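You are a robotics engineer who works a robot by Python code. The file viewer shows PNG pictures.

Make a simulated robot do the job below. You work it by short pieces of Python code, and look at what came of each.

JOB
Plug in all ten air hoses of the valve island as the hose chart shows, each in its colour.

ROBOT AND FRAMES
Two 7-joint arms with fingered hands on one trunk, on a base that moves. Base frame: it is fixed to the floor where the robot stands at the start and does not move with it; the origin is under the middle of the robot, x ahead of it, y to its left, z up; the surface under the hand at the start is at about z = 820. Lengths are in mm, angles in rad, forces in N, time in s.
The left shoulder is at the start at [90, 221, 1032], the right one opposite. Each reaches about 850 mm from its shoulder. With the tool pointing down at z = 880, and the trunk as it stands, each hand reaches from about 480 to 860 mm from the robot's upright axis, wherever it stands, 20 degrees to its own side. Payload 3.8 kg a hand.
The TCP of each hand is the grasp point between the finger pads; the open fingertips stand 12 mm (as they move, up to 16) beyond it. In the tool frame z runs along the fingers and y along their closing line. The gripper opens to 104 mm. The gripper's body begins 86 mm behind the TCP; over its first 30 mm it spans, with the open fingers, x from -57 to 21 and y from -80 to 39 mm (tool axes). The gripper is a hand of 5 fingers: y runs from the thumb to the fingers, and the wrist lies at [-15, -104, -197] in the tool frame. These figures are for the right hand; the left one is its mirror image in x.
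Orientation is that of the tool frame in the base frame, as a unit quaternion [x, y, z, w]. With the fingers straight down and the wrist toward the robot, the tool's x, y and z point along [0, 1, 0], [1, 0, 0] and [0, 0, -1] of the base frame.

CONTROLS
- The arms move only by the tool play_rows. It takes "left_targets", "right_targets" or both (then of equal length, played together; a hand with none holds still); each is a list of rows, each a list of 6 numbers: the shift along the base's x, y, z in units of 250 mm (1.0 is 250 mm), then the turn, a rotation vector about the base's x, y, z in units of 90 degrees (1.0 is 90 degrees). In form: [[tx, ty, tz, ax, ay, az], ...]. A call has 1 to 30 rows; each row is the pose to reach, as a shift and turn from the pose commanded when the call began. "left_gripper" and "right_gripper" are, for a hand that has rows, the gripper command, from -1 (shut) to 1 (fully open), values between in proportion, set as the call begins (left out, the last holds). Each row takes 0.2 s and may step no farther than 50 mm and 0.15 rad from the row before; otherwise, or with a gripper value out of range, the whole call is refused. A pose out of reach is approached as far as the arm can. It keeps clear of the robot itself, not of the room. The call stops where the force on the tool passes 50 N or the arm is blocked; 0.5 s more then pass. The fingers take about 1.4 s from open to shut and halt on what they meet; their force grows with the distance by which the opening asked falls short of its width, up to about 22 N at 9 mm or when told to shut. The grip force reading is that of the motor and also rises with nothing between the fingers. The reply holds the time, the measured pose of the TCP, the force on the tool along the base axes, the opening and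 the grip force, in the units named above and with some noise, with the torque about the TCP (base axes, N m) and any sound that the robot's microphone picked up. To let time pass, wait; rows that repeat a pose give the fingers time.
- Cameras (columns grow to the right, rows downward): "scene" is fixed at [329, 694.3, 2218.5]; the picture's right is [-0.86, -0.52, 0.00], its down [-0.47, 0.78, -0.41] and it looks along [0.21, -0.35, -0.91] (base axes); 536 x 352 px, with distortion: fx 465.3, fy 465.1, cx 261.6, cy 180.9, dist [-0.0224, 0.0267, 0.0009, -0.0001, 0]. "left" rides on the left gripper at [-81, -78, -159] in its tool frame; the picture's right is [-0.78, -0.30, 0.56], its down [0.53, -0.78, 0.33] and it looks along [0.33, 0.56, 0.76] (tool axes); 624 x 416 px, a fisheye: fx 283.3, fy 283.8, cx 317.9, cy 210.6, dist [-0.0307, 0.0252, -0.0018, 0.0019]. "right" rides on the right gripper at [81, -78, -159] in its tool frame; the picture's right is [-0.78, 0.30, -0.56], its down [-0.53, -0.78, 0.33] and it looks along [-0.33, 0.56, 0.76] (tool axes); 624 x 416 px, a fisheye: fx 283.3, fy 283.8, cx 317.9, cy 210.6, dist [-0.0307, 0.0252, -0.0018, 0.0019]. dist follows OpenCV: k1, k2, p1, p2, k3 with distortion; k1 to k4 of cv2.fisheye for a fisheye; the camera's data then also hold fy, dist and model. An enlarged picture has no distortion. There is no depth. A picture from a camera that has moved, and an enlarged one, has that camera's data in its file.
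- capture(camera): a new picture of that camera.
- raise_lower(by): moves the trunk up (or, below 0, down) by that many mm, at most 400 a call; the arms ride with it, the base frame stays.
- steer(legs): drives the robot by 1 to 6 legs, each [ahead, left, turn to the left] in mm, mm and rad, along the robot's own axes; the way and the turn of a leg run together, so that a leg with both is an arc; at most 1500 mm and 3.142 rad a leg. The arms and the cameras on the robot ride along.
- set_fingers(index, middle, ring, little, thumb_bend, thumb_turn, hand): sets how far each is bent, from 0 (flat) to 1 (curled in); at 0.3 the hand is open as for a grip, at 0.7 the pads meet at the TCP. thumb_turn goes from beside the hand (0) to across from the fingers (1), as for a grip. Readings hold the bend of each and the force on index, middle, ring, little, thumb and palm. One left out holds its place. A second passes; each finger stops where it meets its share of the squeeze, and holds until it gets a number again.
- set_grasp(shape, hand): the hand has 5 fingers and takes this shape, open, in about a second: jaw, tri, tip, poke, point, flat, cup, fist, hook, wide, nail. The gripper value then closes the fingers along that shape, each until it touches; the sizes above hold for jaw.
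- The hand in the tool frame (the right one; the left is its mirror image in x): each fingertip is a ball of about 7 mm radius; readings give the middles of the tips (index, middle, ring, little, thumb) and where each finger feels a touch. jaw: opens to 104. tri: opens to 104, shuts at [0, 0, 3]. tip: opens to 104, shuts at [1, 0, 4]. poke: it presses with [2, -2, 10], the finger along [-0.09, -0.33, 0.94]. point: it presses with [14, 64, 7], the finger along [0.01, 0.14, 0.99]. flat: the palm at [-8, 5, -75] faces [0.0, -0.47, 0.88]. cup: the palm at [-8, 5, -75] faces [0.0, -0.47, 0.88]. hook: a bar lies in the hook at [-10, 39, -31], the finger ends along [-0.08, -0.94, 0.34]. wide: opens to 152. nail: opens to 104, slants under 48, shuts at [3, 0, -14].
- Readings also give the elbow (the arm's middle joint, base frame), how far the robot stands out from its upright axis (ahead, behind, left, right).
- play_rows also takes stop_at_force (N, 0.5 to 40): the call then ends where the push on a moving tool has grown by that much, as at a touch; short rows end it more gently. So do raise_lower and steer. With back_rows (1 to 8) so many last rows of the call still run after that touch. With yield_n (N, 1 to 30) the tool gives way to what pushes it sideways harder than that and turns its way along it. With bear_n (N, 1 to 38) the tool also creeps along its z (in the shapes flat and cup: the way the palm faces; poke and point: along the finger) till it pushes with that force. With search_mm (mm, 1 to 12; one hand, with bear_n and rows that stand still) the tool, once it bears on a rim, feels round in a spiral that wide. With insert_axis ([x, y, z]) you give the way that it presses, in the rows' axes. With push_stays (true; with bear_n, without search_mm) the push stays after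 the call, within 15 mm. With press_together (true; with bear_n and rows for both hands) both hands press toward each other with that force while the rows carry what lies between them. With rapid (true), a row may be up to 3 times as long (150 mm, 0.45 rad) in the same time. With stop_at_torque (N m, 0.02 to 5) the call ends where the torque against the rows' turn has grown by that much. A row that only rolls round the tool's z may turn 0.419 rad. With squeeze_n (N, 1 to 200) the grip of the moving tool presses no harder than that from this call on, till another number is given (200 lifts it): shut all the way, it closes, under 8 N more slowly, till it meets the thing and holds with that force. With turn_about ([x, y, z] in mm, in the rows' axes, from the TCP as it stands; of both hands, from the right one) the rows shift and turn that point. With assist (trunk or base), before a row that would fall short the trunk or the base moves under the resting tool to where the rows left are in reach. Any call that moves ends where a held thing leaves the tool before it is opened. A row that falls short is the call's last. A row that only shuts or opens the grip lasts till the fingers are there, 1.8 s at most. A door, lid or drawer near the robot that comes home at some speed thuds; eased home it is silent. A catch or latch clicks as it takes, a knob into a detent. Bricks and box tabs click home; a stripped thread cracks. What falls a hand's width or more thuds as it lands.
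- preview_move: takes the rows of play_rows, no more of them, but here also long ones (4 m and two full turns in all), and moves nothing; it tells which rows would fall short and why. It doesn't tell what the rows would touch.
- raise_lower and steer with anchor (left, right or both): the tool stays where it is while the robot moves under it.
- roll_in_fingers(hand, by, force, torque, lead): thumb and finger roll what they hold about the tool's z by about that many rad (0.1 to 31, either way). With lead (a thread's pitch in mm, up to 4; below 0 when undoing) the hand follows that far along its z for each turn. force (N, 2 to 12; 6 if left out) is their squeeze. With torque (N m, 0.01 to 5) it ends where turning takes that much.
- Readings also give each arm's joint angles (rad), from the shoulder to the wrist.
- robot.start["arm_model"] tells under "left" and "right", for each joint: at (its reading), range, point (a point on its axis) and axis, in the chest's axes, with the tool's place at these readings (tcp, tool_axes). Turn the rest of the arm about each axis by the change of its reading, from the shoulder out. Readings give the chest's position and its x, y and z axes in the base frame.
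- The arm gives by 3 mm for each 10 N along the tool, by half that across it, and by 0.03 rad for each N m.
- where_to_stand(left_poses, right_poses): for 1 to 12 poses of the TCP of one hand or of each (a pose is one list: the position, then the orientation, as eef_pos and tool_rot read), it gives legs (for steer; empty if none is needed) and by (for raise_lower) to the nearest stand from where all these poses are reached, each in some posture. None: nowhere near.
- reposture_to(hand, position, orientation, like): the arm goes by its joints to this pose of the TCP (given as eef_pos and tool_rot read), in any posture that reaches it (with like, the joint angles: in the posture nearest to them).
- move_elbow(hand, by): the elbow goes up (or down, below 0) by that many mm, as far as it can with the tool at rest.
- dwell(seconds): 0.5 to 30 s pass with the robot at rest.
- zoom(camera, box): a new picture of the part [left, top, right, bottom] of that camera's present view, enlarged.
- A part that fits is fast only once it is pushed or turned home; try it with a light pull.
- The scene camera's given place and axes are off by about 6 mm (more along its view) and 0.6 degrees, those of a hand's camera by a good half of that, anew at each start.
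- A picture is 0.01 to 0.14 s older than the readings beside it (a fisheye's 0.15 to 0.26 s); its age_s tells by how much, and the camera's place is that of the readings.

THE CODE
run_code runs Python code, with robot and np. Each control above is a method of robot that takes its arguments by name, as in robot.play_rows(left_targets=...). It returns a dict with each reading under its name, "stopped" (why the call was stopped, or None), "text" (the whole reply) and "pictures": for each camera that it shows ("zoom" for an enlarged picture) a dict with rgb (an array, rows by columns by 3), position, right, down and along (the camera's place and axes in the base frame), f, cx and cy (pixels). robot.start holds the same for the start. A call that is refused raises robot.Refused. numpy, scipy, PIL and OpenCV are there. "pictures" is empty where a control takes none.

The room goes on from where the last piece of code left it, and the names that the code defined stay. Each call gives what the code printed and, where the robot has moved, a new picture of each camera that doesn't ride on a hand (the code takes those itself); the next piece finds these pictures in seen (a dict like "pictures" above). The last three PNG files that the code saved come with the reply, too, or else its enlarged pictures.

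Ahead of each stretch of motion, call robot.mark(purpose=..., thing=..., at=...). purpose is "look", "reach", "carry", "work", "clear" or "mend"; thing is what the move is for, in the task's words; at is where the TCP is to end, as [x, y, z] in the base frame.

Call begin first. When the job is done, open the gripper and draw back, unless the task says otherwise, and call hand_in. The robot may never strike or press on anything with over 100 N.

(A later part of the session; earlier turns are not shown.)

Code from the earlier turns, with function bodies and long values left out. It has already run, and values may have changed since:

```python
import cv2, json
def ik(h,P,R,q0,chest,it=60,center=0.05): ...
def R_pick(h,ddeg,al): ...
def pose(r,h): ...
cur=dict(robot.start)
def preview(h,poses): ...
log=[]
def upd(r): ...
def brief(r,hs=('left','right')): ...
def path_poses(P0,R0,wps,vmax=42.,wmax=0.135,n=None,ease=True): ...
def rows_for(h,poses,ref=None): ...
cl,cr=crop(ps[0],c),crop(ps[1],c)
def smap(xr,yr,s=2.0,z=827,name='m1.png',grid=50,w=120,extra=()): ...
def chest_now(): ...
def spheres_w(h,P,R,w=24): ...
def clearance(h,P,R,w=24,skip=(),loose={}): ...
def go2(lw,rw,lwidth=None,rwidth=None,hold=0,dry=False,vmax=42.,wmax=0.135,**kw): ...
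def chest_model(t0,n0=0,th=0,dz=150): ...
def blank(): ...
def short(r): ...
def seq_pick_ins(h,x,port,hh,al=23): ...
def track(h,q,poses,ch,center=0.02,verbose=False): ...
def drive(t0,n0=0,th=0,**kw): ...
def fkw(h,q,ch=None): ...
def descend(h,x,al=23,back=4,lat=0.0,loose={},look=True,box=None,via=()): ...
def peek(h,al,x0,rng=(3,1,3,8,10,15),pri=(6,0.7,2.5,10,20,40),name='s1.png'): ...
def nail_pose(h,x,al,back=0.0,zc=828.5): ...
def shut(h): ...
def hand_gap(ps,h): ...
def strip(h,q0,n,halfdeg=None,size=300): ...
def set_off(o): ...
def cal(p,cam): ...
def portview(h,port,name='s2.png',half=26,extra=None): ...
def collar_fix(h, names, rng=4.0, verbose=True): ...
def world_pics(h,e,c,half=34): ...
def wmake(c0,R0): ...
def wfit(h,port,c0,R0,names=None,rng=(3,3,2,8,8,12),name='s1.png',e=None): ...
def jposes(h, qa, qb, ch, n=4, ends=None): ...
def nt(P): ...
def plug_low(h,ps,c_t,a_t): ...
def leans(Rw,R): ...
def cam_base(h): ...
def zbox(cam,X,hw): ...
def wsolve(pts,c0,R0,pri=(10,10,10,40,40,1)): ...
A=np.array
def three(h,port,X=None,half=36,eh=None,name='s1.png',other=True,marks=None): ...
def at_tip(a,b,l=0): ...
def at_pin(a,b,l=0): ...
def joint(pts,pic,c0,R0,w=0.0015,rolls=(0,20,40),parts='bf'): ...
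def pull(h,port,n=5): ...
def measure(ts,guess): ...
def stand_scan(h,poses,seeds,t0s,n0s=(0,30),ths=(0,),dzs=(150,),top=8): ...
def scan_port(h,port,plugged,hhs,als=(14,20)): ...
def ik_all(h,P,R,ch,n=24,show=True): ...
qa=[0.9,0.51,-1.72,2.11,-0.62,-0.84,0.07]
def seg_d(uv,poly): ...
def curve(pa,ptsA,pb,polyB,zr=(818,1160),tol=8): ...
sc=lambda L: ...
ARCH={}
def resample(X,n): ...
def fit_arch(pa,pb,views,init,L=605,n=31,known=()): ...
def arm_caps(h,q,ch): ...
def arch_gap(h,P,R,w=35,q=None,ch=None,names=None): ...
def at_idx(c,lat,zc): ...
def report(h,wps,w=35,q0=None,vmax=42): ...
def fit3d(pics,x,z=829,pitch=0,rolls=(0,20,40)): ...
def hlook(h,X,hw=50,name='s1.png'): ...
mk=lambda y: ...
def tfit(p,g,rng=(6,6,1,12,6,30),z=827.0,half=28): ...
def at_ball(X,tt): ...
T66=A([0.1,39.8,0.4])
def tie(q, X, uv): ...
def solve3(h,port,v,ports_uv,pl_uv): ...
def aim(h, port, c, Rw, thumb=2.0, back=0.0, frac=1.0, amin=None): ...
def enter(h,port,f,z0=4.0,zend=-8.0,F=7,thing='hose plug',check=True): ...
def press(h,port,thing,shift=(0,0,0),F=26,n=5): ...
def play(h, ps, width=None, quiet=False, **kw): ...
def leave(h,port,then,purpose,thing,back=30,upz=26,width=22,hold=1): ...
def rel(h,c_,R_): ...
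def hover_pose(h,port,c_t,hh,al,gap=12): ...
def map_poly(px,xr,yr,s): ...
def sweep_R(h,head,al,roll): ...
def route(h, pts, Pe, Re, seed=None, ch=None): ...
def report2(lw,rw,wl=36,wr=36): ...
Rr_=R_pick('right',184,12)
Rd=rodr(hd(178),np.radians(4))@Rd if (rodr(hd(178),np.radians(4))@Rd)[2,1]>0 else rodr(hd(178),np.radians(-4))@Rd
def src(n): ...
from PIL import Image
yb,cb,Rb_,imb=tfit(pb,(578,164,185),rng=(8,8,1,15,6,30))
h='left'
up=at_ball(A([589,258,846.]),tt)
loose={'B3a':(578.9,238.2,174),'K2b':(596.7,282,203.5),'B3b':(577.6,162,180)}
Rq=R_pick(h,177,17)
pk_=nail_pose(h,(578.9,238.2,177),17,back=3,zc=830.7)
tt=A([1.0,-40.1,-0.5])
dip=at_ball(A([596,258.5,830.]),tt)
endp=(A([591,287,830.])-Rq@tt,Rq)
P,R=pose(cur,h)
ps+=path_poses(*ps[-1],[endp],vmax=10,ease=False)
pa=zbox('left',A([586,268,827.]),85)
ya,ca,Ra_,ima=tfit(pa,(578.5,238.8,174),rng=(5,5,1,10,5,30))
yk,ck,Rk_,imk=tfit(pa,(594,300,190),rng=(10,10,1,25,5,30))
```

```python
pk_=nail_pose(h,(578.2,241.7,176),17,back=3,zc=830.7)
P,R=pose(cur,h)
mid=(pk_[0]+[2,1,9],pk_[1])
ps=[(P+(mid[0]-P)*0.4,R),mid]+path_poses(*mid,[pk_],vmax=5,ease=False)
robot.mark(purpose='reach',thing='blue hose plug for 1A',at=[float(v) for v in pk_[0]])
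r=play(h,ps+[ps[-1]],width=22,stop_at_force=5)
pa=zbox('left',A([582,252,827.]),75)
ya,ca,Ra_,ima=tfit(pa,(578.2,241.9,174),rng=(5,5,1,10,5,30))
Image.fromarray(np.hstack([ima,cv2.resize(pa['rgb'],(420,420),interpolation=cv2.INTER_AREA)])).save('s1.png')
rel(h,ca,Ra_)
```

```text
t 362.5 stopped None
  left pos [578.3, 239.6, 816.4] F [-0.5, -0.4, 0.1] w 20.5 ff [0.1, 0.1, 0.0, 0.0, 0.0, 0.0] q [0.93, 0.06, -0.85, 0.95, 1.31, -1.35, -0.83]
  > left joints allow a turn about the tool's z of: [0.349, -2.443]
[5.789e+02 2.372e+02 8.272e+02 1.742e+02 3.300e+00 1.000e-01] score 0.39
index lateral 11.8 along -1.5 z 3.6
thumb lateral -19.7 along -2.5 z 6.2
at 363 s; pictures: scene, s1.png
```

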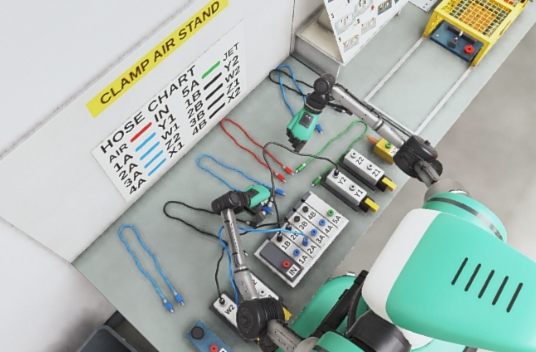

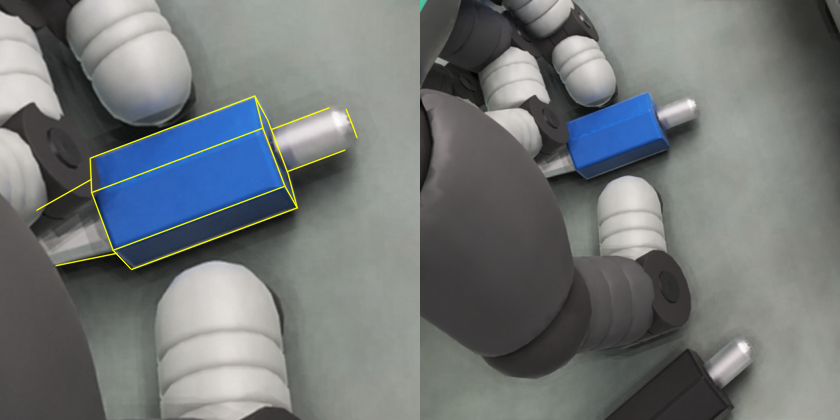

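```python
robot.mark(purpose='reach',thing='grip the blue hose plug for 1A',at=[578.5,238.5,816.0])
r=upd(robot.play_rows(left_targets=[[0,-1.5/250,-0.4/250,0,0,0]],left_gripper=-1)); brief(r,[h]); print(r.get('left_touch'),r['left_finger_force'])
r=shut(h) if r['left_gripper_width']>16 else r
cL,aL,xL=peek(h,17,(3,0,0,0,0,0))
```

```text
t 363.3 stopped None
  left pos [579.2, 237.4, 815.9] F [-0.8, -0.9, 0.6] w 10.8 ff [2.3, 0.0, 0.0, 0.1, 1.7, 0.0] q [0.94, 0.06, -0.85, 0.94, 1.31, -1.35, -0.83]
  > left_touch: [[-1.5, 7.4, -9.6], -, -, -, [-1.9, -9.5, -10.4]]
  > left joints allow a turn about the tool's z of: [0.349, -2.443]
[[-1.5, 7.4, -9.6], None, None, None, [-1.9, -9.5, -10.4]] 5.6
in hand [ 1.1  0.1 -2.4  0.1  7.7  2.9] score 0.32 centre [-3.5 -0.6 -9.9] axis [-0.908  0.002  0.418] alpha 24.7
at 363 s; pictures: scene, s1.png
```

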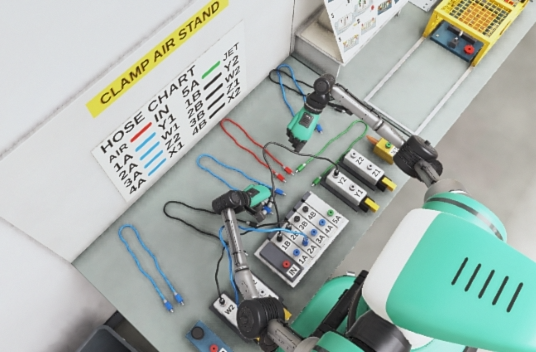

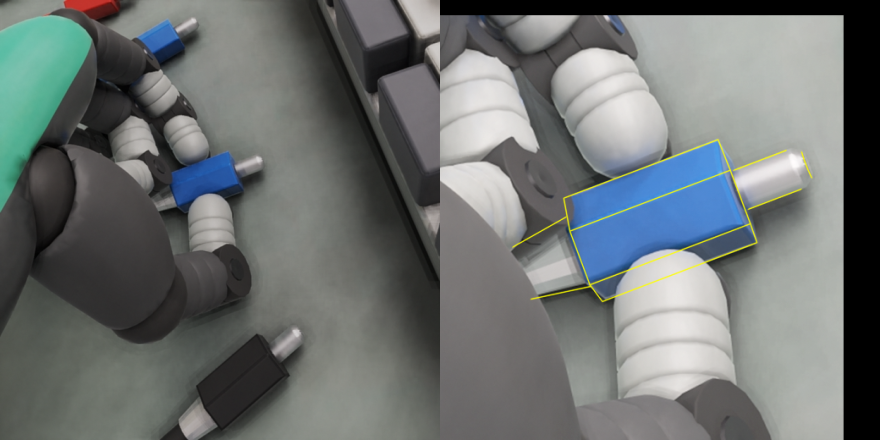

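```python
PL,RL=pose(cur,'left')
pkR=nail_pose('right',(577.6,161,180),14,back=3,zc=830.7)
XR,rR,NR=spheres_w('right',*pkR,22)
for y in (280,300,320,340,380):
    XL,rl,NL=spheres_w('left',A([585,y,850.]),RL,11)
    D=np.linalg.norm(XR[:,None]-XL[None],axis=2)-rR[:,None]-rl[None]; i,j=np.unravel_index(D.argmin(),D.shape)
    print(y,round(D.min()),NR[i],NL[j], arch_gap('left',A([585,y,850.]),RL,11,ik('left',A([585,y,850.]),RL,A(cur['left_joint angles']),chest_now())[0])[:2])
print(np.round(A([nt(c) for c in ARCH['K3']]))[::2].tolist())
print(np.round(A([nt(c) for c in ARCH['B2']]))[::2].tolist())
print(np.round(A([nt(c) for c in ARCH['K1']]))[::2].tolist())
print(cur['robot x, y, heading'],cur['chest position'],cur['trunk travel left (down, up)'])
smap((420,860),(-60,480),s=1.6,name='s1.png')
```

```text
280 27 idx idx [(-10, 'B2', 'cam', [492, 461, 1022]), (-2, 'K1', 'thumb', [518, 427, 906])]
300 45 idx idx [(-10, 'K1', 'thumb', [527, 436, 887]), (-6, 'B2', 'cam', [497, 464, 1026])]
320 63 idx idx [(-3, 'K1', 'thumb', [534, 441, 875]), (11, 'B2', 'cam', [502, 467, 1030])]
340 82 idx idx [(-1, 'K1', 'curl', [534, 441, 875]), (23, 'B2', 'cam', [483, 539, 1073])]
380 120 idx idx [(-10, 'K1', 'idx', [527, 436, 887]), (11, 'B2', 'cam', [456, 550, 1066])]
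[[433, 391, 918], [432, 395, 933], [432, 396, 948], [432, 397, 963], [434, 395, 978], [440, 391, 991], [449, 385, 1001], [460, 377, 1007], [473, 369, 1009], [485, 359, 1006], [495, 349, 1003], [506, 339, 999], [516, 328, 997], [527, 317, 997], [538, 307, 1000], [550, 298, 1003], [561, 289, 1008], [574, 283, 1014], [587, 278, 1020], [598, 272, 1028], [607, 263, 1036], [611, 251, 1045], [604, 238, 1049], [592, 229, 1050], [579, 222, 1047], [565, 218, 1043], [552, 213, 1038], [539, 207, 1032], [527, 200, 1026], [515, 192, 1020], [505, 182, 1014], [495, 172, 1008], [486, 162, 1002], [477, 152, 994], [467, 144, 986], [458, 136, 976], [450, 130, 965], [443, 126, 952], [437, 122, 938], [433, 117, 925]]
[[370, 639, 918], [372, 638, 931], [374, 635, 943], [377, 631, 955], [381, 626, 967], [386, 620, 979], [391, 614, 990], [397, 608, 1000], [405, 602, 1011], [412, 596, 1021], [419, 588, 1030], [425, 580, 1039], [432, 570, 1048], [440, 561, 1056], [450, 553, 1062], [463, 547, 1068], [476, 542, 1072], [490, 536, 1074], [503, 528, 1073], [512, 517, 1070], [519, 505, 1064], [521, 493, 1057], [518, 482, 1048], [511, 474, 1039], [502, 467, 1030], [492, 461, 1022], [480, 455, 1016], [469, 447, 1010], [458, 438, 1005], [448, 428, 1001], [439, 416, 997], [431, 404, 993], [422, 393, 989], [412, 383, 983], [402, 375, 976], [393, 368, 968], [384, 361, 959], [377, 356, 949], [372, 352, 937], [369, 351, 924]]
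[[435, 639, 918], [435, 637, 933], [438, 635, 947], [442, 631, 961], [450, 626, 973], [460, 617, 980], [471, 607, 981], [482, 598, 977], [492, 591, 969], [500, 586, 957], [505, 579, 944], [507, 571, 932], [507, 562, 920], [508, 553, 907], [511, 546, 894], [515, 540, 881], [521, 534, 868], [529, 530, 857], [539, 525, 846], [548, 517, 838], [555, 505, 832], [560, 491, 831], [559, 476, 835], [555, 464, 843], [550, 454, 853], [542, 447, 863], [534, 441, 875], [527, 436, 887], [521, 430, 900], [515, 423, 912], [509, 417, 924], [502, 409, 935], [493, 402, 945], [483, 394, 953], [472, 386, 959], [460, 377, 961], [449, 367, 960], [440, 358, 953], [434, 352, 940], [433, 351, 925]]
[112.6, 389.5, -0.174] [107.2, 390.6, 1207.3] [-280.0, 177.0]
at 363 s; pictures: s1.png
```

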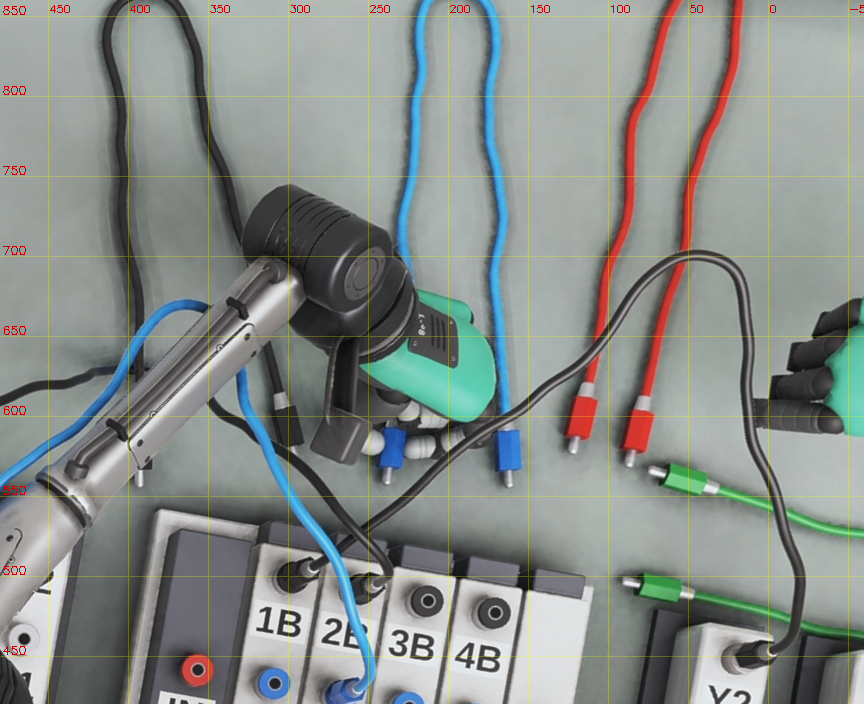

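```python
lw=[(PL+[0,2,22],RL),(A([604,275,868.]),RL),(A([624,312,886.]),RL)]
report('left',lw,w=11)
RqR=R_pick('right',180,14)
ttR=A([-1.0,-40.1,-0.5])
upR=(A([582,144,850.])-RqR@ttR,RqR); print(upR[0].round(1))
PR,RR=pose(cur,'right')
rw=[(A([590,70,872.]),R_pick('right',180,4)),(A([588,135,860.]),R_pick('right',180,11)),upR]
report('right',rw,w=50)
XL,rl,NL=spheres_w('left',*lw[-1],11)
for dy in (0,16):
    XR,rR,NR=spheres_w('right',upR[0]+[0,dy,-20],RqR,60)
    D=np.linalg.norm(XR[:,None]-XL[None],axis=2)-rR[:,None]-rl[None]; i,j=np.unravel_index(D.argmin(),D.shape); print(round(D.min()),NR[i],NL[j])
    q=ik('right',upR[0]+[0,dy,-20],RqR,A(cur['right_joint angles']),chest_now()); print(q[0].round(2),q[1],q[2]); print(arch_gap('right',upR[0]+[0,dy,-20],RqR,50,q[0]))
```

```text
arches [(-22, 'B2', 'arm', [422, 584, 1035], 1), (17, 'K1', 'thumb', [515, 423, 912], 1), (23, 'K3', 'cam', [467, 373, 1008], 0)]
fixed [(21.9, 'table', 'idx', 0), (55.5, 'sol', 'thumb', 0), (59.4, 'islbase', 'thumb', 0)] other hand 135 q end [ 1.04  0.23 -0.81  1.03  1.43 -1.5  -0.83]
5 rows: every row is in reach
[580.9 184.1 849.8]
arches [(-12, 'K3', 'cam', [515, 192, 1020], 5), (83, 'K1', 'idx', [509, 417, 924], 5), (152, 'B2', 'idx', [422, 393, 989], 5)]
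fixed [(36.9, 'table', 'idx', 5), (62.3, 'sol', 'idx', 5), (71.1, 'islbase', 'idx', 5)] other hand -18 q end [ 0.96  0.38 -0.74  1.04  1.45 -1.69 -1.24]
6 rows: every row is in reach
50 curl idx
[ 1.14  0.48 -1.19  1.    1.81 -1.47 -1.29] 6.162116445704658e-13 0.5360416297842148
[(-17, 'K3', 'cam', [510, 187, 1017]), (91, 'K1', 'idx', [518, 427, 906]), (161, 'B2', 'palm', [417, 388, 986])]
35 curl idx
[ 1.13  0.47 -1.19  1.01  1.8  -1.46 -1.26] 3.087473780020898e-13 0.5502673253470771
[(-8, 'K3', 'cam', [515, 192, 1020]), (76, 'K1', 'idx', [521, 430, 900]), (151, 'B2', 'palm', [422, 393, 989])]
at 363 s; pictures: scene
```

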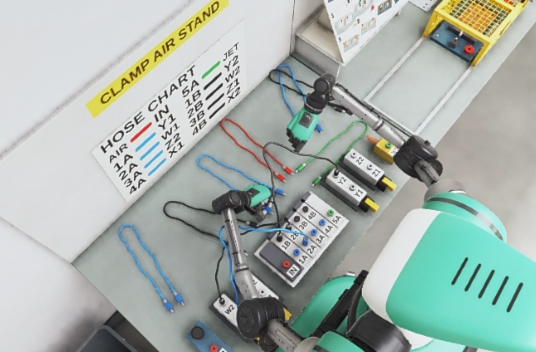

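```python
robot.mark(purpose='carry',thing='blue hose plug for 1A; right hand reaches for the other end',at=[624.,312.,886.])
r=go2(lw,rw,rwidth=66,hold=1,vmax=30)
print(cur.get('left_touch'),cur['right_fingertips'])
pb=zbox('right',A([584,146,827.]),75)
yb,cb,Rb_,imb=tfit(pb,(577.6,163,180),rng=(10,10,1,15,5,30))
yr,cr,Rr_,imr=tfit(pb,(599,117,167),rng=(6,6,1,10,5,30))
Image.fromarray(np.hstack([imb,imr,cv2.resize(pb['rgb'],(420,420),interpolation=cv2.INTER_AREA)])).save('s2.png')
rel('right',cb,Rb_); rel('right',cr,Rr_)
cL,aL,xL=peek('left',17,(2,0,-2,0,5,0))
```

```text
t 365.5 stopped None
  left pos [622.8, 313.6, 887.5] F [0.4, -0.1, -0.7] w 7.7 ff [10.3, 0.1, 0.1, 0.0, 9.5, 0.1] q [1.01, 0.21, -0.75, 1.04, 1.38, -1.53, -0.83]
  right pos [580.9, 183.5, 850.5] F [-0.1, 0.2, -1.3] w 65.7 ff [0.1, 0.0, 0.1, 0.0, 0.1, 0.0] q [0.91, 0.34, -0.62, 1.06, 1.35, -1.74, -1.24]
  > left_touch: [[-0.9, 5.2, -8.7], -, -, -, [-4.0, -8.4, -11.4]]
  > left joints allow a turn about the tool's z of: [0.524, -2.967]
  > right joints allow a turn about the tool's z of: [3.316, -0.524]
[[-0.9, 5.2, -8.7], None, None, None, [-4.0, -8.4, -11.4]] [[-0.3, 40.2, 0.2], [-7.8, -4.3, -47.4], [-24.9, -7.7, -54.2], [-36.3, -9.3, -62.7], [0.2, -39.9, -0.8]]
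Traceback (most recent call last):
  File "code234", line 5, in <module>
    yb,cb,Rb_,imb=tfit(pb,(577.6,163,180),rng=(10,10,1,15,5,30))
                  ~~~~^^^^^^^^^^^^^^^^^^^^^^^^^^^^^^^^^^^^^^^^^^
  File "code175", line 3, in tfit
    y,s=fit_plug([cq],mk,[g[0],g[1],z,g[2],2,0],[.7,.7,.3,2,2,4],rng=rng,prior=lambda y:0.02*(y[2]-z)**2+0.0001*y[4]**2,ntry=1200); c_,R_=mk(y)
        ~~~~~~~~^^^^^^^^^^^^^^^^^^^^^^^^^^^^^^^^^^^^^^^^^^^^^^^^^^^^^^^^^^^^^^^^^^^^^^^^^^^^^^^^^^^^^^^^^^^^^^^^^^^^^^^^^^^^^^^^^^
  File "code17", line 49, in fit_plug
    Gs=[grads(p,max(0.8,smm*k)) for p,k in zip(ps,ppm)]; c,Rr=make(x); Es=[plug_edges(c,Rr,p['position'],parts=parts) for p in ps]
                                                                           ~~~~~~~~~~^^^^^^^^^^^^^^^^^^^^^^^^^^^^^^^^
  File "code17", line 9, in plug_edges
    vis=[(o-f)@f>0 for f in fn]; ex=np.array([PL,0,0])
                                    ~~~~~~~~^^^^^^^^^^
ValueError: setting an array element with a sequence. The requested array has an inhomogeneous shape after 1 dimensions. The detected shape was (3,) + inhomogeneous part.
at 366 s; pictures: scene, 1177_zoom.png
```

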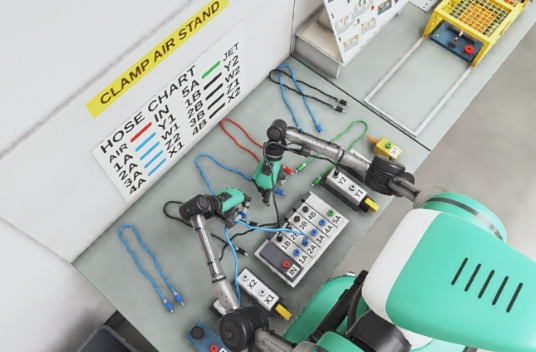

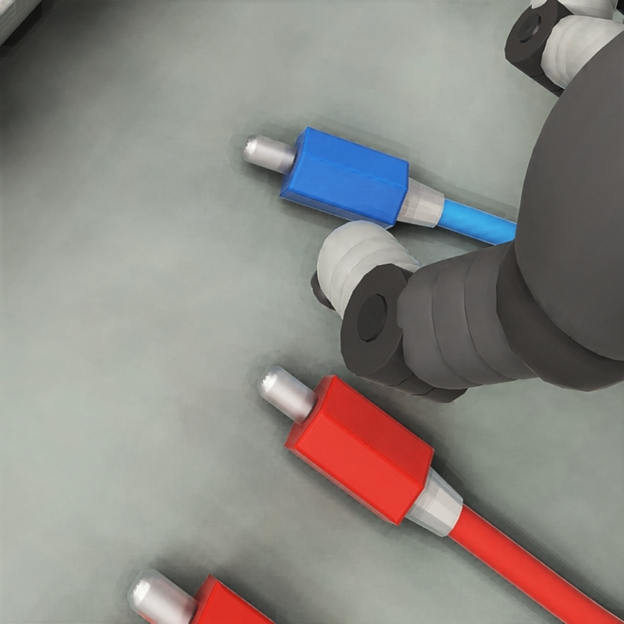

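```python
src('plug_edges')
import types, builtins, dis
used={}
def gl(code,acc):
    for ins in dis.get_instructions(code):
        if ins.opname=='LOAD_GLOBAL': acc.add(ins.argval)
    for c in code.co_consts:
        if isinstance(c,types.CodeType): gl(c,acc)
for n,f in list(globals().items()):
    if isinstance(f,types.FunctionType) and f.__globals__ is globals():
        acc=set(); gl(f.__code__,acc)
        for a_ in acc:
            if a_ in globals() and not callable(globals()[a_]) and not isinstance(globals()[a_],types.ModuleType): used.setdefault(a_,[]).append(n)
for k_,v_ in sorted(used.items()): print(k_,type(globals()[k_]).__name__,v_[:5])
```

```text
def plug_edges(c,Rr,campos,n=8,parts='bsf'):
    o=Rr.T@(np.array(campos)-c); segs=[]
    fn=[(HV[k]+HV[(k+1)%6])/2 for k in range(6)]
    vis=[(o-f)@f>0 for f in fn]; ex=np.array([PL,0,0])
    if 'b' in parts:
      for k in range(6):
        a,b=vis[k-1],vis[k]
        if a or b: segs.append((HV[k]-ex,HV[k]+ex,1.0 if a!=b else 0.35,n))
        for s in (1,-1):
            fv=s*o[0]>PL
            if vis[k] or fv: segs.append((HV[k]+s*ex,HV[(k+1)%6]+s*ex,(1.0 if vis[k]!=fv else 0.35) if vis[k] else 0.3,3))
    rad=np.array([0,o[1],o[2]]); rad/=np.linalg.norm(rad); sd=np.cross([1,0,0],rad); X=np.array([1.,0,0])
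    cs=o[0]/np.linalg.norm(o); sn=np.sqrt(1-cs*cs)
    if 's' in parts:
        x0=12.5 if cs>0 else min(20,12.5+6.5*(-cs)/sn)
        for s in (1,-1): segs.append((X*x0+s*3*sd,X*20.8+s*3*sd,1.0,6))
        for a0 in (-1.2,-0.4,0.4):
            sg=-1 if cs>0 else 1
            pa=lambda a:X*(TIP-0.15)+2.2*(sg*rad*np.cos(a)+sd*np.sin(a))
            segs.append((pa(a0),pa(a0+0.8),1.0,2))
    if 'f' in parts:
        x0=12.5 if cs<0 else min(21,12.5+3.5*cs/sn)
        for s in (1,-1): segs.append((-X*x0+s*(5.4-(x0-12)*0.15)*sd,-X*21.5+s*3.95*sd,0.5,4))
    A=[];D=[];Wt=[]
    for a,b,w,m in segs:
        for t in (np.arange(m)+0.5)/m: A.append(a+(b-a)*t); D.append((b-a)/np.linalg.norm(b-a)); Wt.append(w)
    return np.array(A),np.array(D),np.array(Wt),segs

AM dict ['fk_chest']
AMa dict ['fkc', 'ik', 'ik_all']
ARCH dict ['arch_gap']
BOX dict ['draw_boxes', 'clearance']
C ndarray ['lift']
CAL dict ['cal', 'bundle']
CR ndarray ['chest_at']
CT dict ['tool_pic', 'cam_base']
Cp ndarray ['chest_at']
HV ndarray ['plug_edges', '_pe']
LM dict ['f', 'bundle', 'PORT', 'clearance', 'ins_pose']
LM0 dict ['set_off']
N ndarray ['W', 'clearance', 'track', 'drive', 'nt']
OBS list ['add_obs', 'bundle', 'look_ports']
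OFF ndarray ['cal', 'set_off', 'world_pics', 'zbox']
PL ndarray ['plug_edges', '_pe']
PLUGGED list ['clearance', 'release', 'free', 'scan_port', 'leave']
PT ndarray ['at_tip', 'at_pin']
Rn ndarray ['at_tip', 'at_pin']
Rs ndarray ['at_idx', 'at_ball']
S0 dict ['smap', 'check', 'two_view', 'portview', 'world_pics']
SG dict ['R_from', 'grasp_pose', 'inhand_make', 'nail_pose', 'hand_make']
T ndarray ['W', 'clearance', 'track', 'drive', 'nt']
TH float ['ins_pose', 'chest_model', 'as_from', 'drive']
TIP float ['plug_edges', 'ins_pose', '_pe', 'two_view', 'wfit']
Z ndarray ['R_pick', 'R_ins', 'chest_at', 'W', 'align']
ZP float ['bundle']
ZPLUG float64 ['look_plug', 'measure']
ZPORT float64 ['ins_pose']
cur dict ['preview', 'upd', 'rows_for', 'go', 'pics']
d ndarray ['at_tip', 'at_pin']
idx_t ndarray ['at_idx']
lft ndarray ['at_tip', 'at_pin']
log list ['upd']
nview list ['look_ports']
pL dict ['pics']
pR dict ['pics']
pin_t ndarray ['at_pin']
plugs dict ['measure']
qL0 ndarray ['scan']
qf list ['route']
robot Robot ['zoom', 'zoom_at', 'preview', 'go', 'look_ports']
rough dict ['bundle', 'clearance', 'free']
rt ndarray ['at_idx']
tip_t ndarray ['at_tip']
at 366 s; pictures: none, as the robot has not moved
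```

```python
PL=12.0
pb=zbox('right',A([584,146,827.]),75)
yb,cb,Rb_,imb=tfit(pb,(577.6,163,180),rng=(10,10,1,15,5,30))
yr,cr,Rr_,imr=tfit(pb,(599,117,167),rng=(6,6,1,10,5,30))
Image.fromarray(np.hstack([imb,imr])).save('s2.png')
rel('right',cb,Rb_); rel('right',cr,Rr_)
cL,aL,xL=peek('left',17,(2,0,-2,0,5,0),rng=(4,2,4,20,20,30))
```

```text
[577.3 163.7 826.6 183.6   7.4  35.6] score 0.29
[ 5.971e+02  1.183e+02  8.267e+02  1.672e+02  2.000e-01 -1.500e+00] score 0.38
index lateral -59.1 along -10.6 z 23.5
thumb lateral 20.1 along -5.5 z 24.8
index lateral -99.3 along 38.8 z 23.5
thumb lateral -21.1 along 21.3 z 24.7
in hand [ 1.7 -0.2 -4.4  1.3 -2.7 -7.1] score 0.35 centre [-3.5 -0.9 -7.8] axis [-0.969  0.022  0.248] alpha 14.3
at 366 s; pictures: s2.png, s1.png
```

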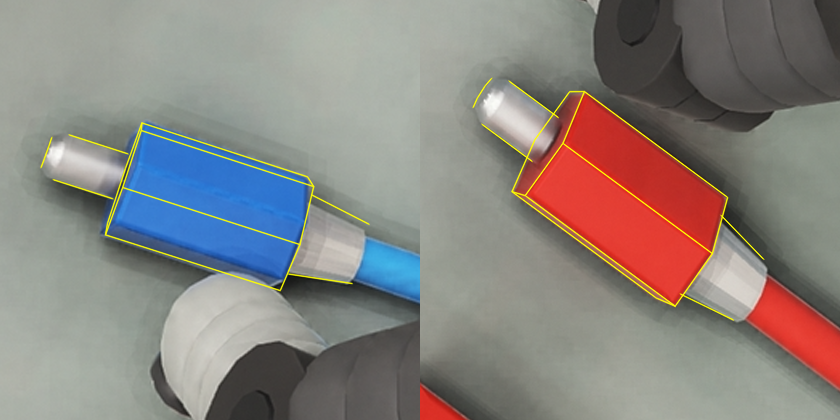

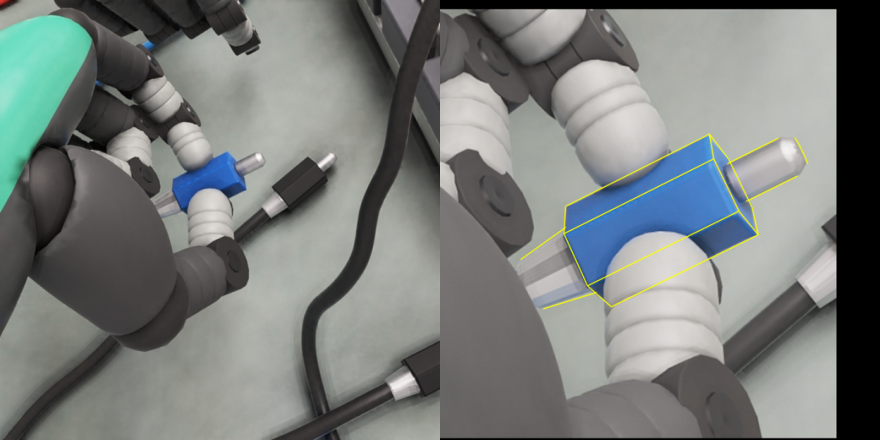

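```python
h='right'
ttR=A([0.2,-39.9,-0.8])
dip=(A([579.5,145.5,830.])-RqR@ttR,RqR); endp=(A([579,163.5,830.])-RqR@ttR,RqR)
P,R=pose(cur,h)
ps=path_poses(P,R,[dip],vmax=10,ease=False); ps+=path_poses(*ps[-1],[endp],vmax=9,ease=False)
robot.mark(purpose='work',thing='nudge the blue hose plug for Y1 clear of the red one',at=[float(v) for v in endp[0]])
r=play(h,ps,stop_at_force=10)
pb=zbox('right',A([584,156,827.]),80)
yb,cb,Rb_,imb=tfit(pb,(577.3,177,181),rng=(8,8,1,15,5,35))
yr,cr,Rr_,imr=tfit(pb,(597,118,167),rng=(6,6,1,10,5,30))
Image.fromarray(np.hstack([imb,imr,cv2.resize(pb['rgb'],(420,420),interpolation=cv2.INTER_AREA)])).save('s1.png')
rel('right',cb,Rb_)
```

```text
t 367.8 stopped None
  right pos [579.1, 204.8, 828.6] F [-0.3, -0.7, 1.2] w 65.7 ff [0.1, 0.0, 0.0, 0.0, 1.0, 0.0] q [0.88, 0.3, -0.64, 1.05, 1.32, -1.69, -1.25]
  > left_touch: [[-1.7, 4.6, -9.4], -, -, -, [-3.9, -8.7, -11.2]]
  > right_touch: [-, -, -, -, [-3.3, -41.8, 7.7]]
  > right joints allow a turn about the tool's z of: [2.618, -0.524]
[5.781e+02 1.771e+02 8.267e+02 1.837e+02 1.000e+00 7.000e-01] score 0.35
[ 5.989e+02  1.208e+02  8.268e+02  1.670e+02 -3.000e-01 -8.000e-01] score 0.42
index lateral -67.6 along -5.7 z 1.5
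thumb lateral 12.2 along -0.7 z 3.0
at 368 s; pictures: scene, s1.png
```

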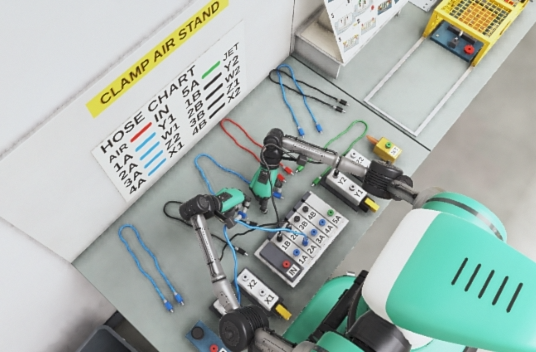

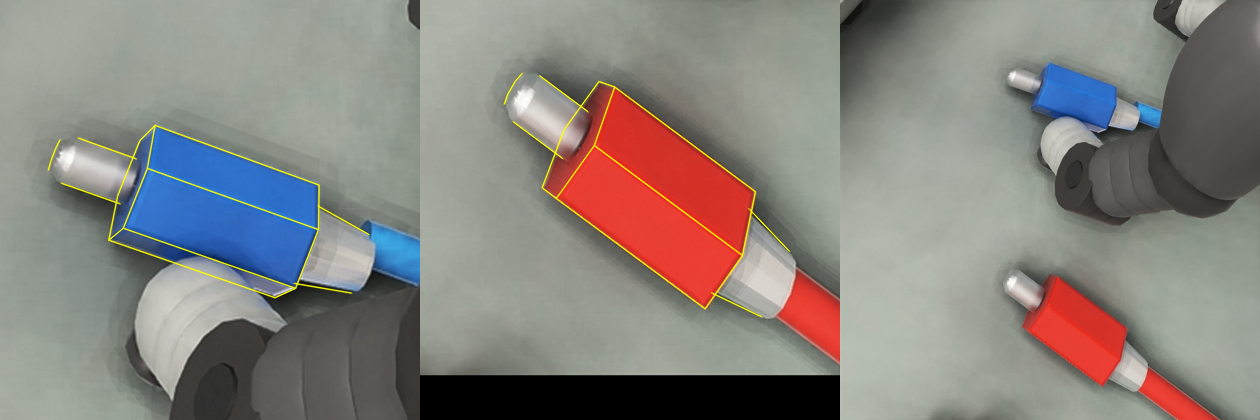

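```python
pb=zbox('right',A([590,177,827.]),45)
pl2=zbox('left',A([590,177,827.]),45)
Image.fromarray(np.hstack([pb['rgb'],pl2['rgb']])).save('s1.png')
```

```text
at 368 s; pictures: s1.png
```

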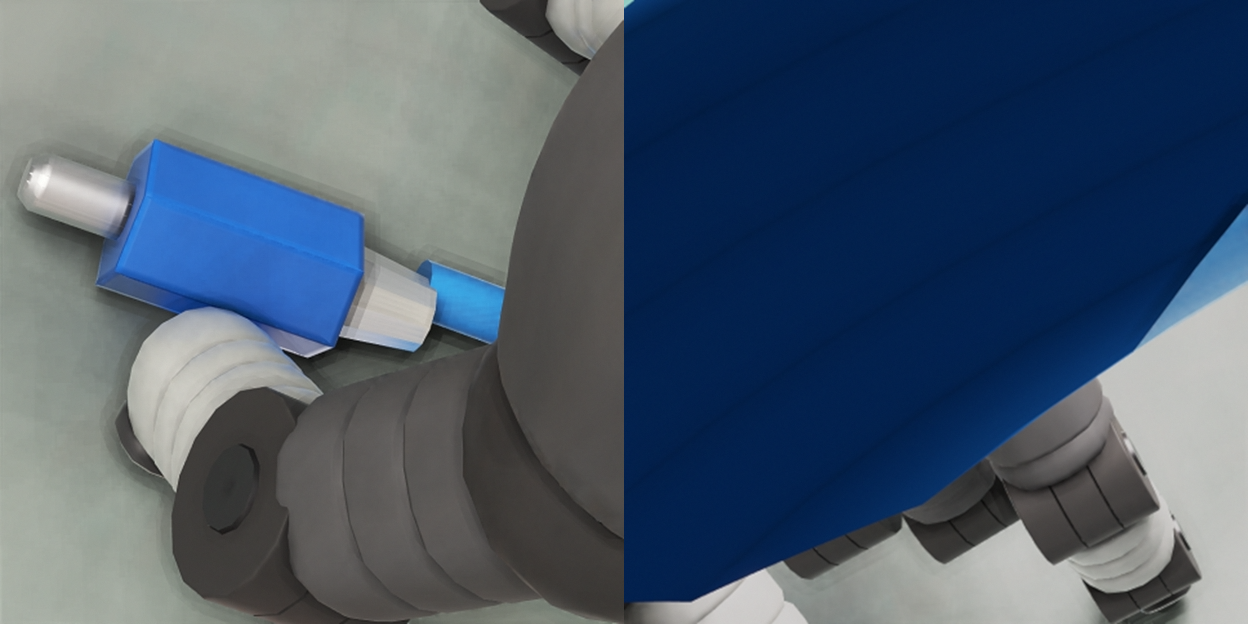

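```python
pk_=nail_pose(h,(578.1,177.0,183.5),14,back=3,zc=830.6); print(pk_[0].round(1))
print(clearance(h,*pk_,w=22,loose={'Ra':(598.9,120.8,167)})[:3])
P,R=pose(cur,h)
mid=(pk_[0]+[0.5,1,10],pk_[1])
ps=[(P+[0,-3,1.0],R),(P+(mid[0]-P)*0.6+[0,0,1],mid[1]),mid]+path_poses(*mid,[pk_],vmax=5,ease=False)
robot.mark(purpose='reach',thing='blue hose plug for Y1',at=[float(v) for v in pk_[0]])
r=play(h,ps+[ps[-1]],width=22,stop_at_force=5)
pb=zbox('right',A([582,166,827.]),70)
yb,cb,Rb_,imb=tfit(pb,(578,177,183.5),rng=(6,6,1,12,5,35))
Image.fromarray(np.hstack([imb,cv2.resize(pb['rgb'],(420,420),interpolation=cv2.INTER_AREA)])).save('s1.png')
rel('right',cb,Rb_)
```

```text
[579.5 178.1 816. ]
[(3.2, 'table', 'idx'), (5.0, 'Ra', 'thumb'), (60.6, 'sol', 'idx')]
t 370.2 stopped None
  right pos [578.4, 179.2, 815.1] F [-0.2, -0.4, 0.4] w 22.1 ff [0.0, 0.0, 0.1, 0.0, 0.1, 0.0] q [0.92, 0.3, -0.65, 0.92, 1.33, -1.72, -1.39]
  > left_touch: [[-1.1, 4.8, -9.0], -, -, -, [-4.4, -9.5, -10.9]]
  > right joints allow a turn about the tool's z of: [2.793, -0.349]
[ 5.762e+02  1.778e+02  8.266e+02  1.832e+02  1.000e+00 -1.000e-01] score 0.42
index lateral -19.1 along -4.0 z 3.2
thumb lateral 18.2 along -4.4 z 3.4
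at 370 s; pictures: scene, s1.png
```

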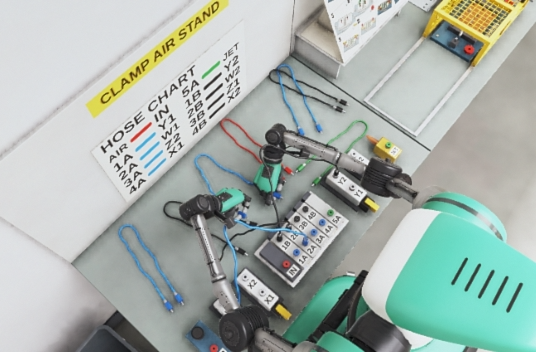

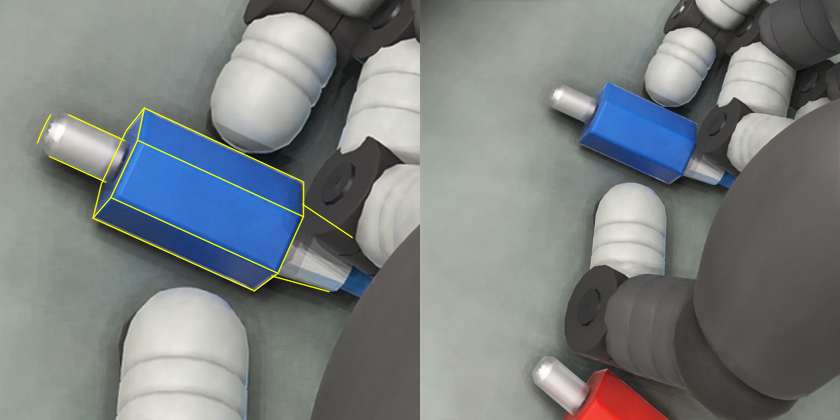

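```python
robot.mark(purpose='reach',thing='grip the blue hose plug for Y1',at=[578.4,179.,815.1])
r=shut('right')
cR,aR,xR=peek('right',14,(4,0,-2,0,0,0),rng=(4,2,4,12,15,30))
```

```text
shut: t 371.7 w 10.5 motor 8.3 [4.6, 0.1, 0.0, 0.1, 4.4, 0.1] [[2.3, 5.7, -11.2], None, None, None, [3.5, -8.0, -11.0]] F [0.2, -0.6, 1.5] [578.8, 176.9, 815.8]
in hand [ 1.2  0.6 -4.3 -1.2  7.2 19.9] score 0.31 centre [ 3.4 -1.3 -8. ] axis [0.932 0.021 0.362] alpha 21.2
at 372 s; pictures: scene, s1.png
```

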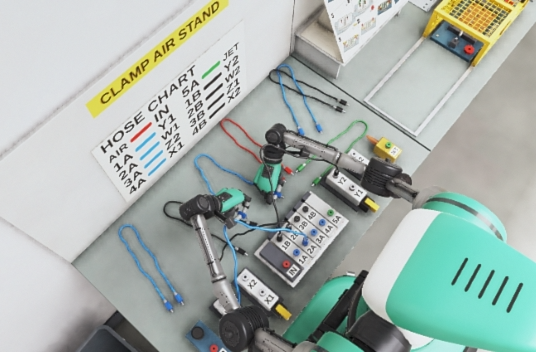

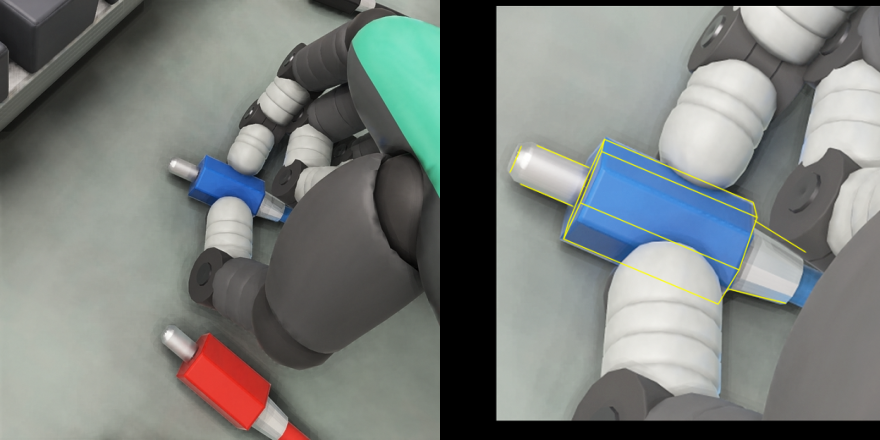

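```python
r=robot.capture(camera='right'); print(r['text'])
for l in log[-0:][:0]: pass
# history of earlier pinches
for i,r_ in enumerate(log):
    for hh_ in ('left','right'):
        ff=r_.get(hh_+'_finger forces')
        if ff and ff[0]>1.5 and ff[4]>1.5 and r_.get(hh_+'_eef_pos',[0,0,999])[2]<845:
            print(i,r_['time'],hh_,r_[hh_+'_eef_pos'],r_[hh_+'_gripper_width'],r_[hh_+'_finger_force'],ff[0],ff[4],r_.get(hh_+'_touch'),r_[hh_+'_ft_force'])
```

```text
taken
3 9.3 left [551.4, 15.8, 832.4] 7.4 4.9 5.3 4.8 [[1.0, 8.0, 5.7], None, None, None, [1.5, -6.9, 6.1]] [-0.1, -0.5, 2.3]
10 20.6 left [551.4, 15.6, 832.9] 10.4 3.5 3.4 2.9 [[1.5, 7.8, 6.1], None, None, None, [0.5, -7.6, 4.1]] [-0.2, -0.4, 0.6]
14 25.6 left [549.7, 14.3, 833.5] 9.5 14.1 8.4 8.4 [[-2.6, 5.0, 4.2], None, None, None, [0.3, -6.1, 3.2]] [-0.6, 0.6, 2.6]
15 27.1 left [560.8, 30.6, 833.1] 4.9 21.5 19.8 16.0 [[-0.2, 5.1, 6.0], None, None, None, [0.9, -5.6, 1.8]] [-1.9, -0.4, 4.2]
19 34.7 left [558.0, 41.7, 840.0] 3.2 10.1 8.9 8.6 [[3.0, 5.7, 9.7], None, None, None, [-0.3, -5.3, 3.8]] [-0.7, 0.7, -0.8]
24 44.0 left [549.7, 40.3, 815.8] 10.2 21.7 17.2 17.0 [[-3.1, 7.1, -10.6], None, None, None, [-3.4, -8.6, -12.1]] [1.3, -1.1, 2.4]
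25 45.1 left [550.3, 41.7, 833.2] 9.2 21.7 17.0 15.6 [[-4.7, 7.0, -10.5], None, None, None, [-3.7, -7.4, -11.5]] [1.1, 0.3, -0.8]
43 94.7 left [569.7, 6.2, 818.0] 7.2 21.3 19.1 18.5 [[-5.2, 4.9, -7.9], None, None, None, [-5.7, -10.1, -7.7]] [-1.7, 0.8, 3.6]
45 98.2 left [604.6, -1.8, 819.8] 5.2 9.3 11.8 10.6 [[-3.6, 4.7, -8.4], None, None, None, [-6.3, -10.3, -7.1]] [-0.4, 1.2, 0.2]
47 100.9 left [603.7, -5.0, 815.1] 12.1 15.9 4.9 4.9 [[-3.0, 6.5, -13.6], None, None, None, [-0.8, -9.0, -14.2]] [0.4, 0.1, 1.2]
68 140.1 right [671.2, 515.7, 814.6] 11.3 10.3 8.0 8.4 [[2.9, 8.1, -12.6], None, None, None, [2.8, -7.5, -14.3]] [0.7, 0.0, 1.3]
82 171.8 right [591.5, 610.0, 812.5] 12.6 13.4 13.4 13.6 [[2.5, 6.5, -14.9], None, None, None, [3.8, -8.9, -14.6]] [-0.5, -0.7, -0.7]
116 278.8 left [568.3, 449.9, 816.4] 11.1 10.5 8.0 7.6 [[-2.8, 6.4, -10.7], None, None, None, [-5.8, -8.6, -9.6]] [-0.8, -1.1, 0.9]
128 307.2 left [627.4, 264.8, 816.9] 8.2 22.0 18.7 17.6 [[-2.1, 6.0, -10.6], None, None, None, [-3.1, -9.3, -11.6]] [0.2, -0.8, 0.6]
129 311.1 left [677.1, 308.4, 840.7] 8.1 21.8 18.5 17.2 [[-2.6, 6.5, -11.1], None, None, None, [-3.0, -9.6, -11.6]] [-0.4, -0.7, 0.4]
152 363.3 left [579.2, 237.4, 815.9] 10.8 5.6 2.3 1.7 [[-1.5, 7.4, -9.6], None, None, None, [-1.9, -9.5, -10.4]] [-0.8, -0.9, 0.6]
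156 371.7 right [578.8, 176.9, 815.8] 10.5 8.3 4.6 4.4 [[2.3, 5.7, -11.2], None, None, None, [3.5, -8.0, -11.0]] [0.2, -0.6, 1.5]
at 372 s; pictures: none, as the robot has not moved
```

```python
P,R=pose(cur,'right')
robot.mark(purpose='carry',thing='blue hose plug for Y1',at=[float(v) for v in P+[3,-4,16]])
ps=[(P+[0,0,3],R),(P+[1,-1,9],R),(P+[3,-4,16],R)]
r=upd(robot.play_rows(right_targets=rows_for('right',ps),right_gripper=-1)); brief(r); print(r['right_finger_force'],r['left_finger_force'])
cR,aR,xR=peek('right',14,(3,0,-3,0,0,0),rng=(4,2,4,12,15,30))
```

```text
t 373.0 stopped None
  left pos [622.7, 313.5, 887.3] F [0.5, 0.7, -0.9] w 7.1 ff [10.5, 0.1, 0.0, 0.1, 9.2, 0.0] q [1.01, 0.21, -0.75, 1.04, 1.38, -1.53, -0.83]
  right pos [581.8, 172.8, 832.9] F [-1.0, 0.0, -0.3] w 6.5 ff [12.9, 0.0, 0.0, 0.0, 12.6, 0.0] q [0.93, 0.32, -0.64, 0.94, 1.34, -1.75, -1.36]
  > left_touch: [[-0.1, 3.5, -7.9], -, -, -, [-1.9, -9.0, -11.2]]
  > right_touch: [[1.8, 6.3, -9.3], -, -, -, [3.2, -8.2, -9.7]]
  > right joints allow a turn about the tool's z of: [3.142, -0.349]
9.9 9.8
in hand [ 1.5  0.  -7.3  1.5  1.4 -0.1] score 0.21 centre [ 2.9 -0.7 -5. ] axis [ 0.964 -0.027  0.266] alpha 15.4
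at 373 s; pictures: scene, s1.png
```

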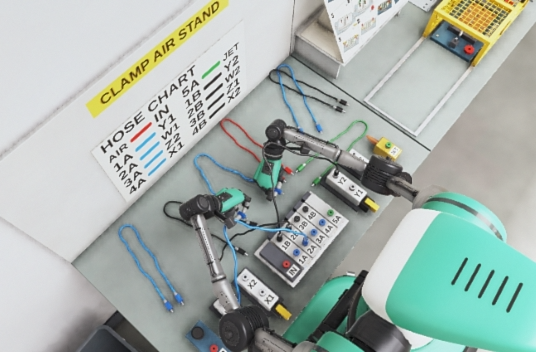

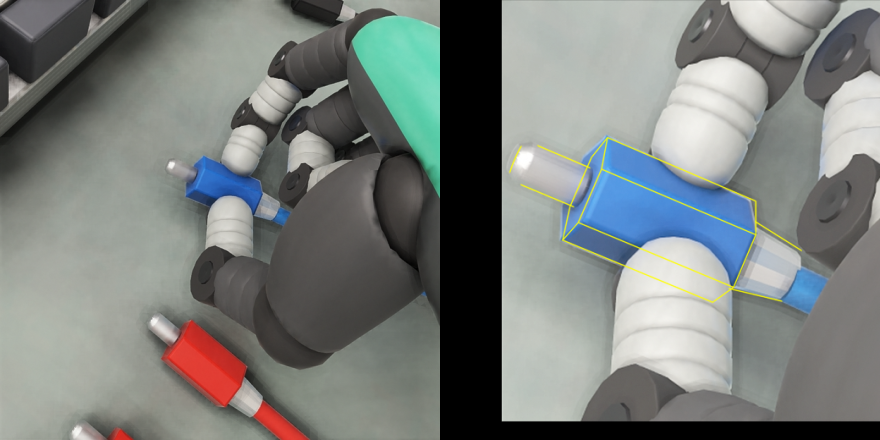

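```python
cL=A([-3.3,-0.9,-7.5]); cR=A([3.0,-0.7,-7.0])
for hh in (-45,-35,-25,-15,-5,5):
    Pi,Ri=hover_pose('left','1A',cL,hh,15,gap=-11)
    out=[]
    for dz in (150,220,280):
        ch=chest_model(403,45,0,dz); q,e_,m,_=ik('left',Pi,Ri,qa,ch); out.append((dz,round(e_),round(m,2),round(q[3],2)))
    print('1A',hh,clearance('left',Pi,Ri,8,skip=('1A',))[:3],clearance('left',Pi,Ri,22,skip=('1A',))[:1],out,arch_gap('left',Pi,Ri,22)[:2])
for hh in (-10,0,10,20,30):
    Pi,Ri=hover_pose('right','Y1',cR,hh,15,gap=-11)
    out=[]
    for dz in (150,220,280):
        ch=chest_model(403,45,0,dz); q,e_,m,_=ik('right',Pi,Ri,qa,ch); out.append((dz,round(e_),round(m,2),round(q[3],2)))
    print('Y1',hh,clearance('right',Pi,Ri,22,skip=('Y1',))[:3],out,arch_gap('right',Pi,Ri,22)[:1])
```

```text
1A -45 [(-12.0, 'Xblk', 'cam'), (-6.3, 'X', 'cam'), (-3.2, 'Xarm', 'cam')] [(-12.0, 'Xblk', 'cam')] [(150, 0, np.float64(0.3), np.float64(2.21)), (220, 0, np.float64(0.6), np.float64(1.91)), (280, 0, np.float64(0.91), np.float64(1.61))] [(29, 'B2', 'flange', [379, 628, 961]), (48, 'K3', 'thumb', [433, 391, 918])]
1A -35 [(-17.2, 'Xarm', 'cam'), (-10.7, 'Xblk', 'cam'), (7.2, 'cIN', 'thumb')] [(-17.2, 'Xarm', 'cam')] [(150, 0, np.float64(0.22), np.float64(2.29)), (220, 0, np.float64(0.52), np.float64(1.99)), (280, 0, np.float64(0.6), np.float64(1.7))] [(25, 'B2', 'idx', [368, 351, 918]), (54, 'K3', 'thumb', [433, 391, 918])]
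1A -25 [(-4.1, 'Xarm', 'cam'), (7.2, 'cIN', 'thumb'), (14.2, 'P2A', 'idx')] [(-4.1, 'Xarm', 'cam')] [(150, 0, np.float64(0.17), np.float64(2.35)), (220, 0, np.float64(0.46), np.float64(2.05)), (280, 0, np.float64(0.75), np.float64(1.76))] [(21, 'B2', 'idx', [368, 351, 918]), (59, 'K3', 'thumb', [433, 391, 918])]
1A -15 [(8.3, 'cIN', 'thumb'), (10.5, 'P2A', 'idx'), (15.2, 'c2A', 'idx')] [(6.1, 'P2A', 'idx')] [(150, 0, np.float64(0.13), np.float64(2.38)), (220, 0, np.float64(0.43), np.float64(2.08)), (280, 0, np.float64(0.71), np.float64(1.8))] [(17, 'B2', 'idx', [368, 351, 918]), (62, 'K3', 'thumb', [433, 391, 918])]
1A -5 [(7.1, 'P2A', 'idx'), (11.1, 'cIN', 'thumb'), (12.8, 'c2A', 'idx')] [(1.4, 'P2A', 'idx')] [(150, 0, np.float64(0.13), np.float64(2.38)), (220, 0, np.float64(0.42), np.float64(2.09)), (280, 0, np.float64(0.7), np.float64(1.81))] [(13, 'B2', 'idx', [368, 351, 918]), (64, 'K3', 'thumb', [433, 391, 918])]
1A 5 [(1.7, 'P2A', 'idx'), (10.6, 'c2A', 'idx'), (12.7, 'h2A', 'idx')] [(-2.4, 'P2A', 'idx')] [(150, 0, np.float64(0.16), np.float64(2.36)), (220, 0, np.float64(0.44), np.float64(2.08)), (280, 0, np.float64(0.71), np.float64(1.8))] [(10, 'B2', 'idx', [368, 351, 918]), (63, 'K1', 'idx', [433, 350, 918])]
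Y1 -10 [(17.3, 'Y', 'thumb'), (29.9, 'Yarm', 'palm'), (31.1, 'Z', 'thumb')] [(150, 0, np.float64(0.13), np.float64(2.38)), (220, 0, np.float64(0.41), np.float64(2.1)), (280, 0, np.float64(0.69), np.float64(1.82))] [(63, 'K3', 'idx', [431, 115, 918])]
Y1 0 [(17.3, 'Y', 'thumb'), (23.4, 'Z', 'thumb'), (26.9, 'Yarm', 'palm')] [(150, 0, np.float64(0.21), np.float64(2.3)), (220, 0, np.float64(0.49), np.float64(2.02)), (280, 0, np.float64(0.76), np.float64(1.75))] [(65, 'K3', 'idx', [431, 115, 918])]
Y1 10 [(17.3, 'Y', 'thumb'), (18.9, 'Z', 'thumb'), (26.6, 'Yarm', 'palm')] [(150, 0, np.float64(0.31), np.float64(2.21)), (220, 0, np.float64(0.5), np.float64(1.94)), (280, 0, np.float64(0.54), np.float64(1.66))] [(63, 'K3', 'thumb', [431, 115, 918])]
Y1 20 [(16.8, 'Z', 'thumb'), (17.3, 'Y', 'thumb'), (21.1, 'table', 'cam')] [(150, 0, np.float64(0.41), np.float64(2.11)), (220, 0, np.float64(0.21), np.float64(1.84)), (280, 0, np.float64(0.34), np.float64(1.55))] [(61, 'K3', 'thumb', [431, 115, 918])]
Y1 30 [(14.1, 'cZ1', 'thumb'), (15.6, 'table', 'cam'), (16.1, 'Z', 'thumb')] [(150, 0, np.float64(0.39), np.float64(2.0)), (220, 0, np.float64(0.0), np.float64(1.73)), (280, 0, np.float64(0.21), np.float64(1.43))] [(57, 'K3', 'thumb', [431, 115, 918])]
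at 373 s; pictures: none, as the robot has not moved
```

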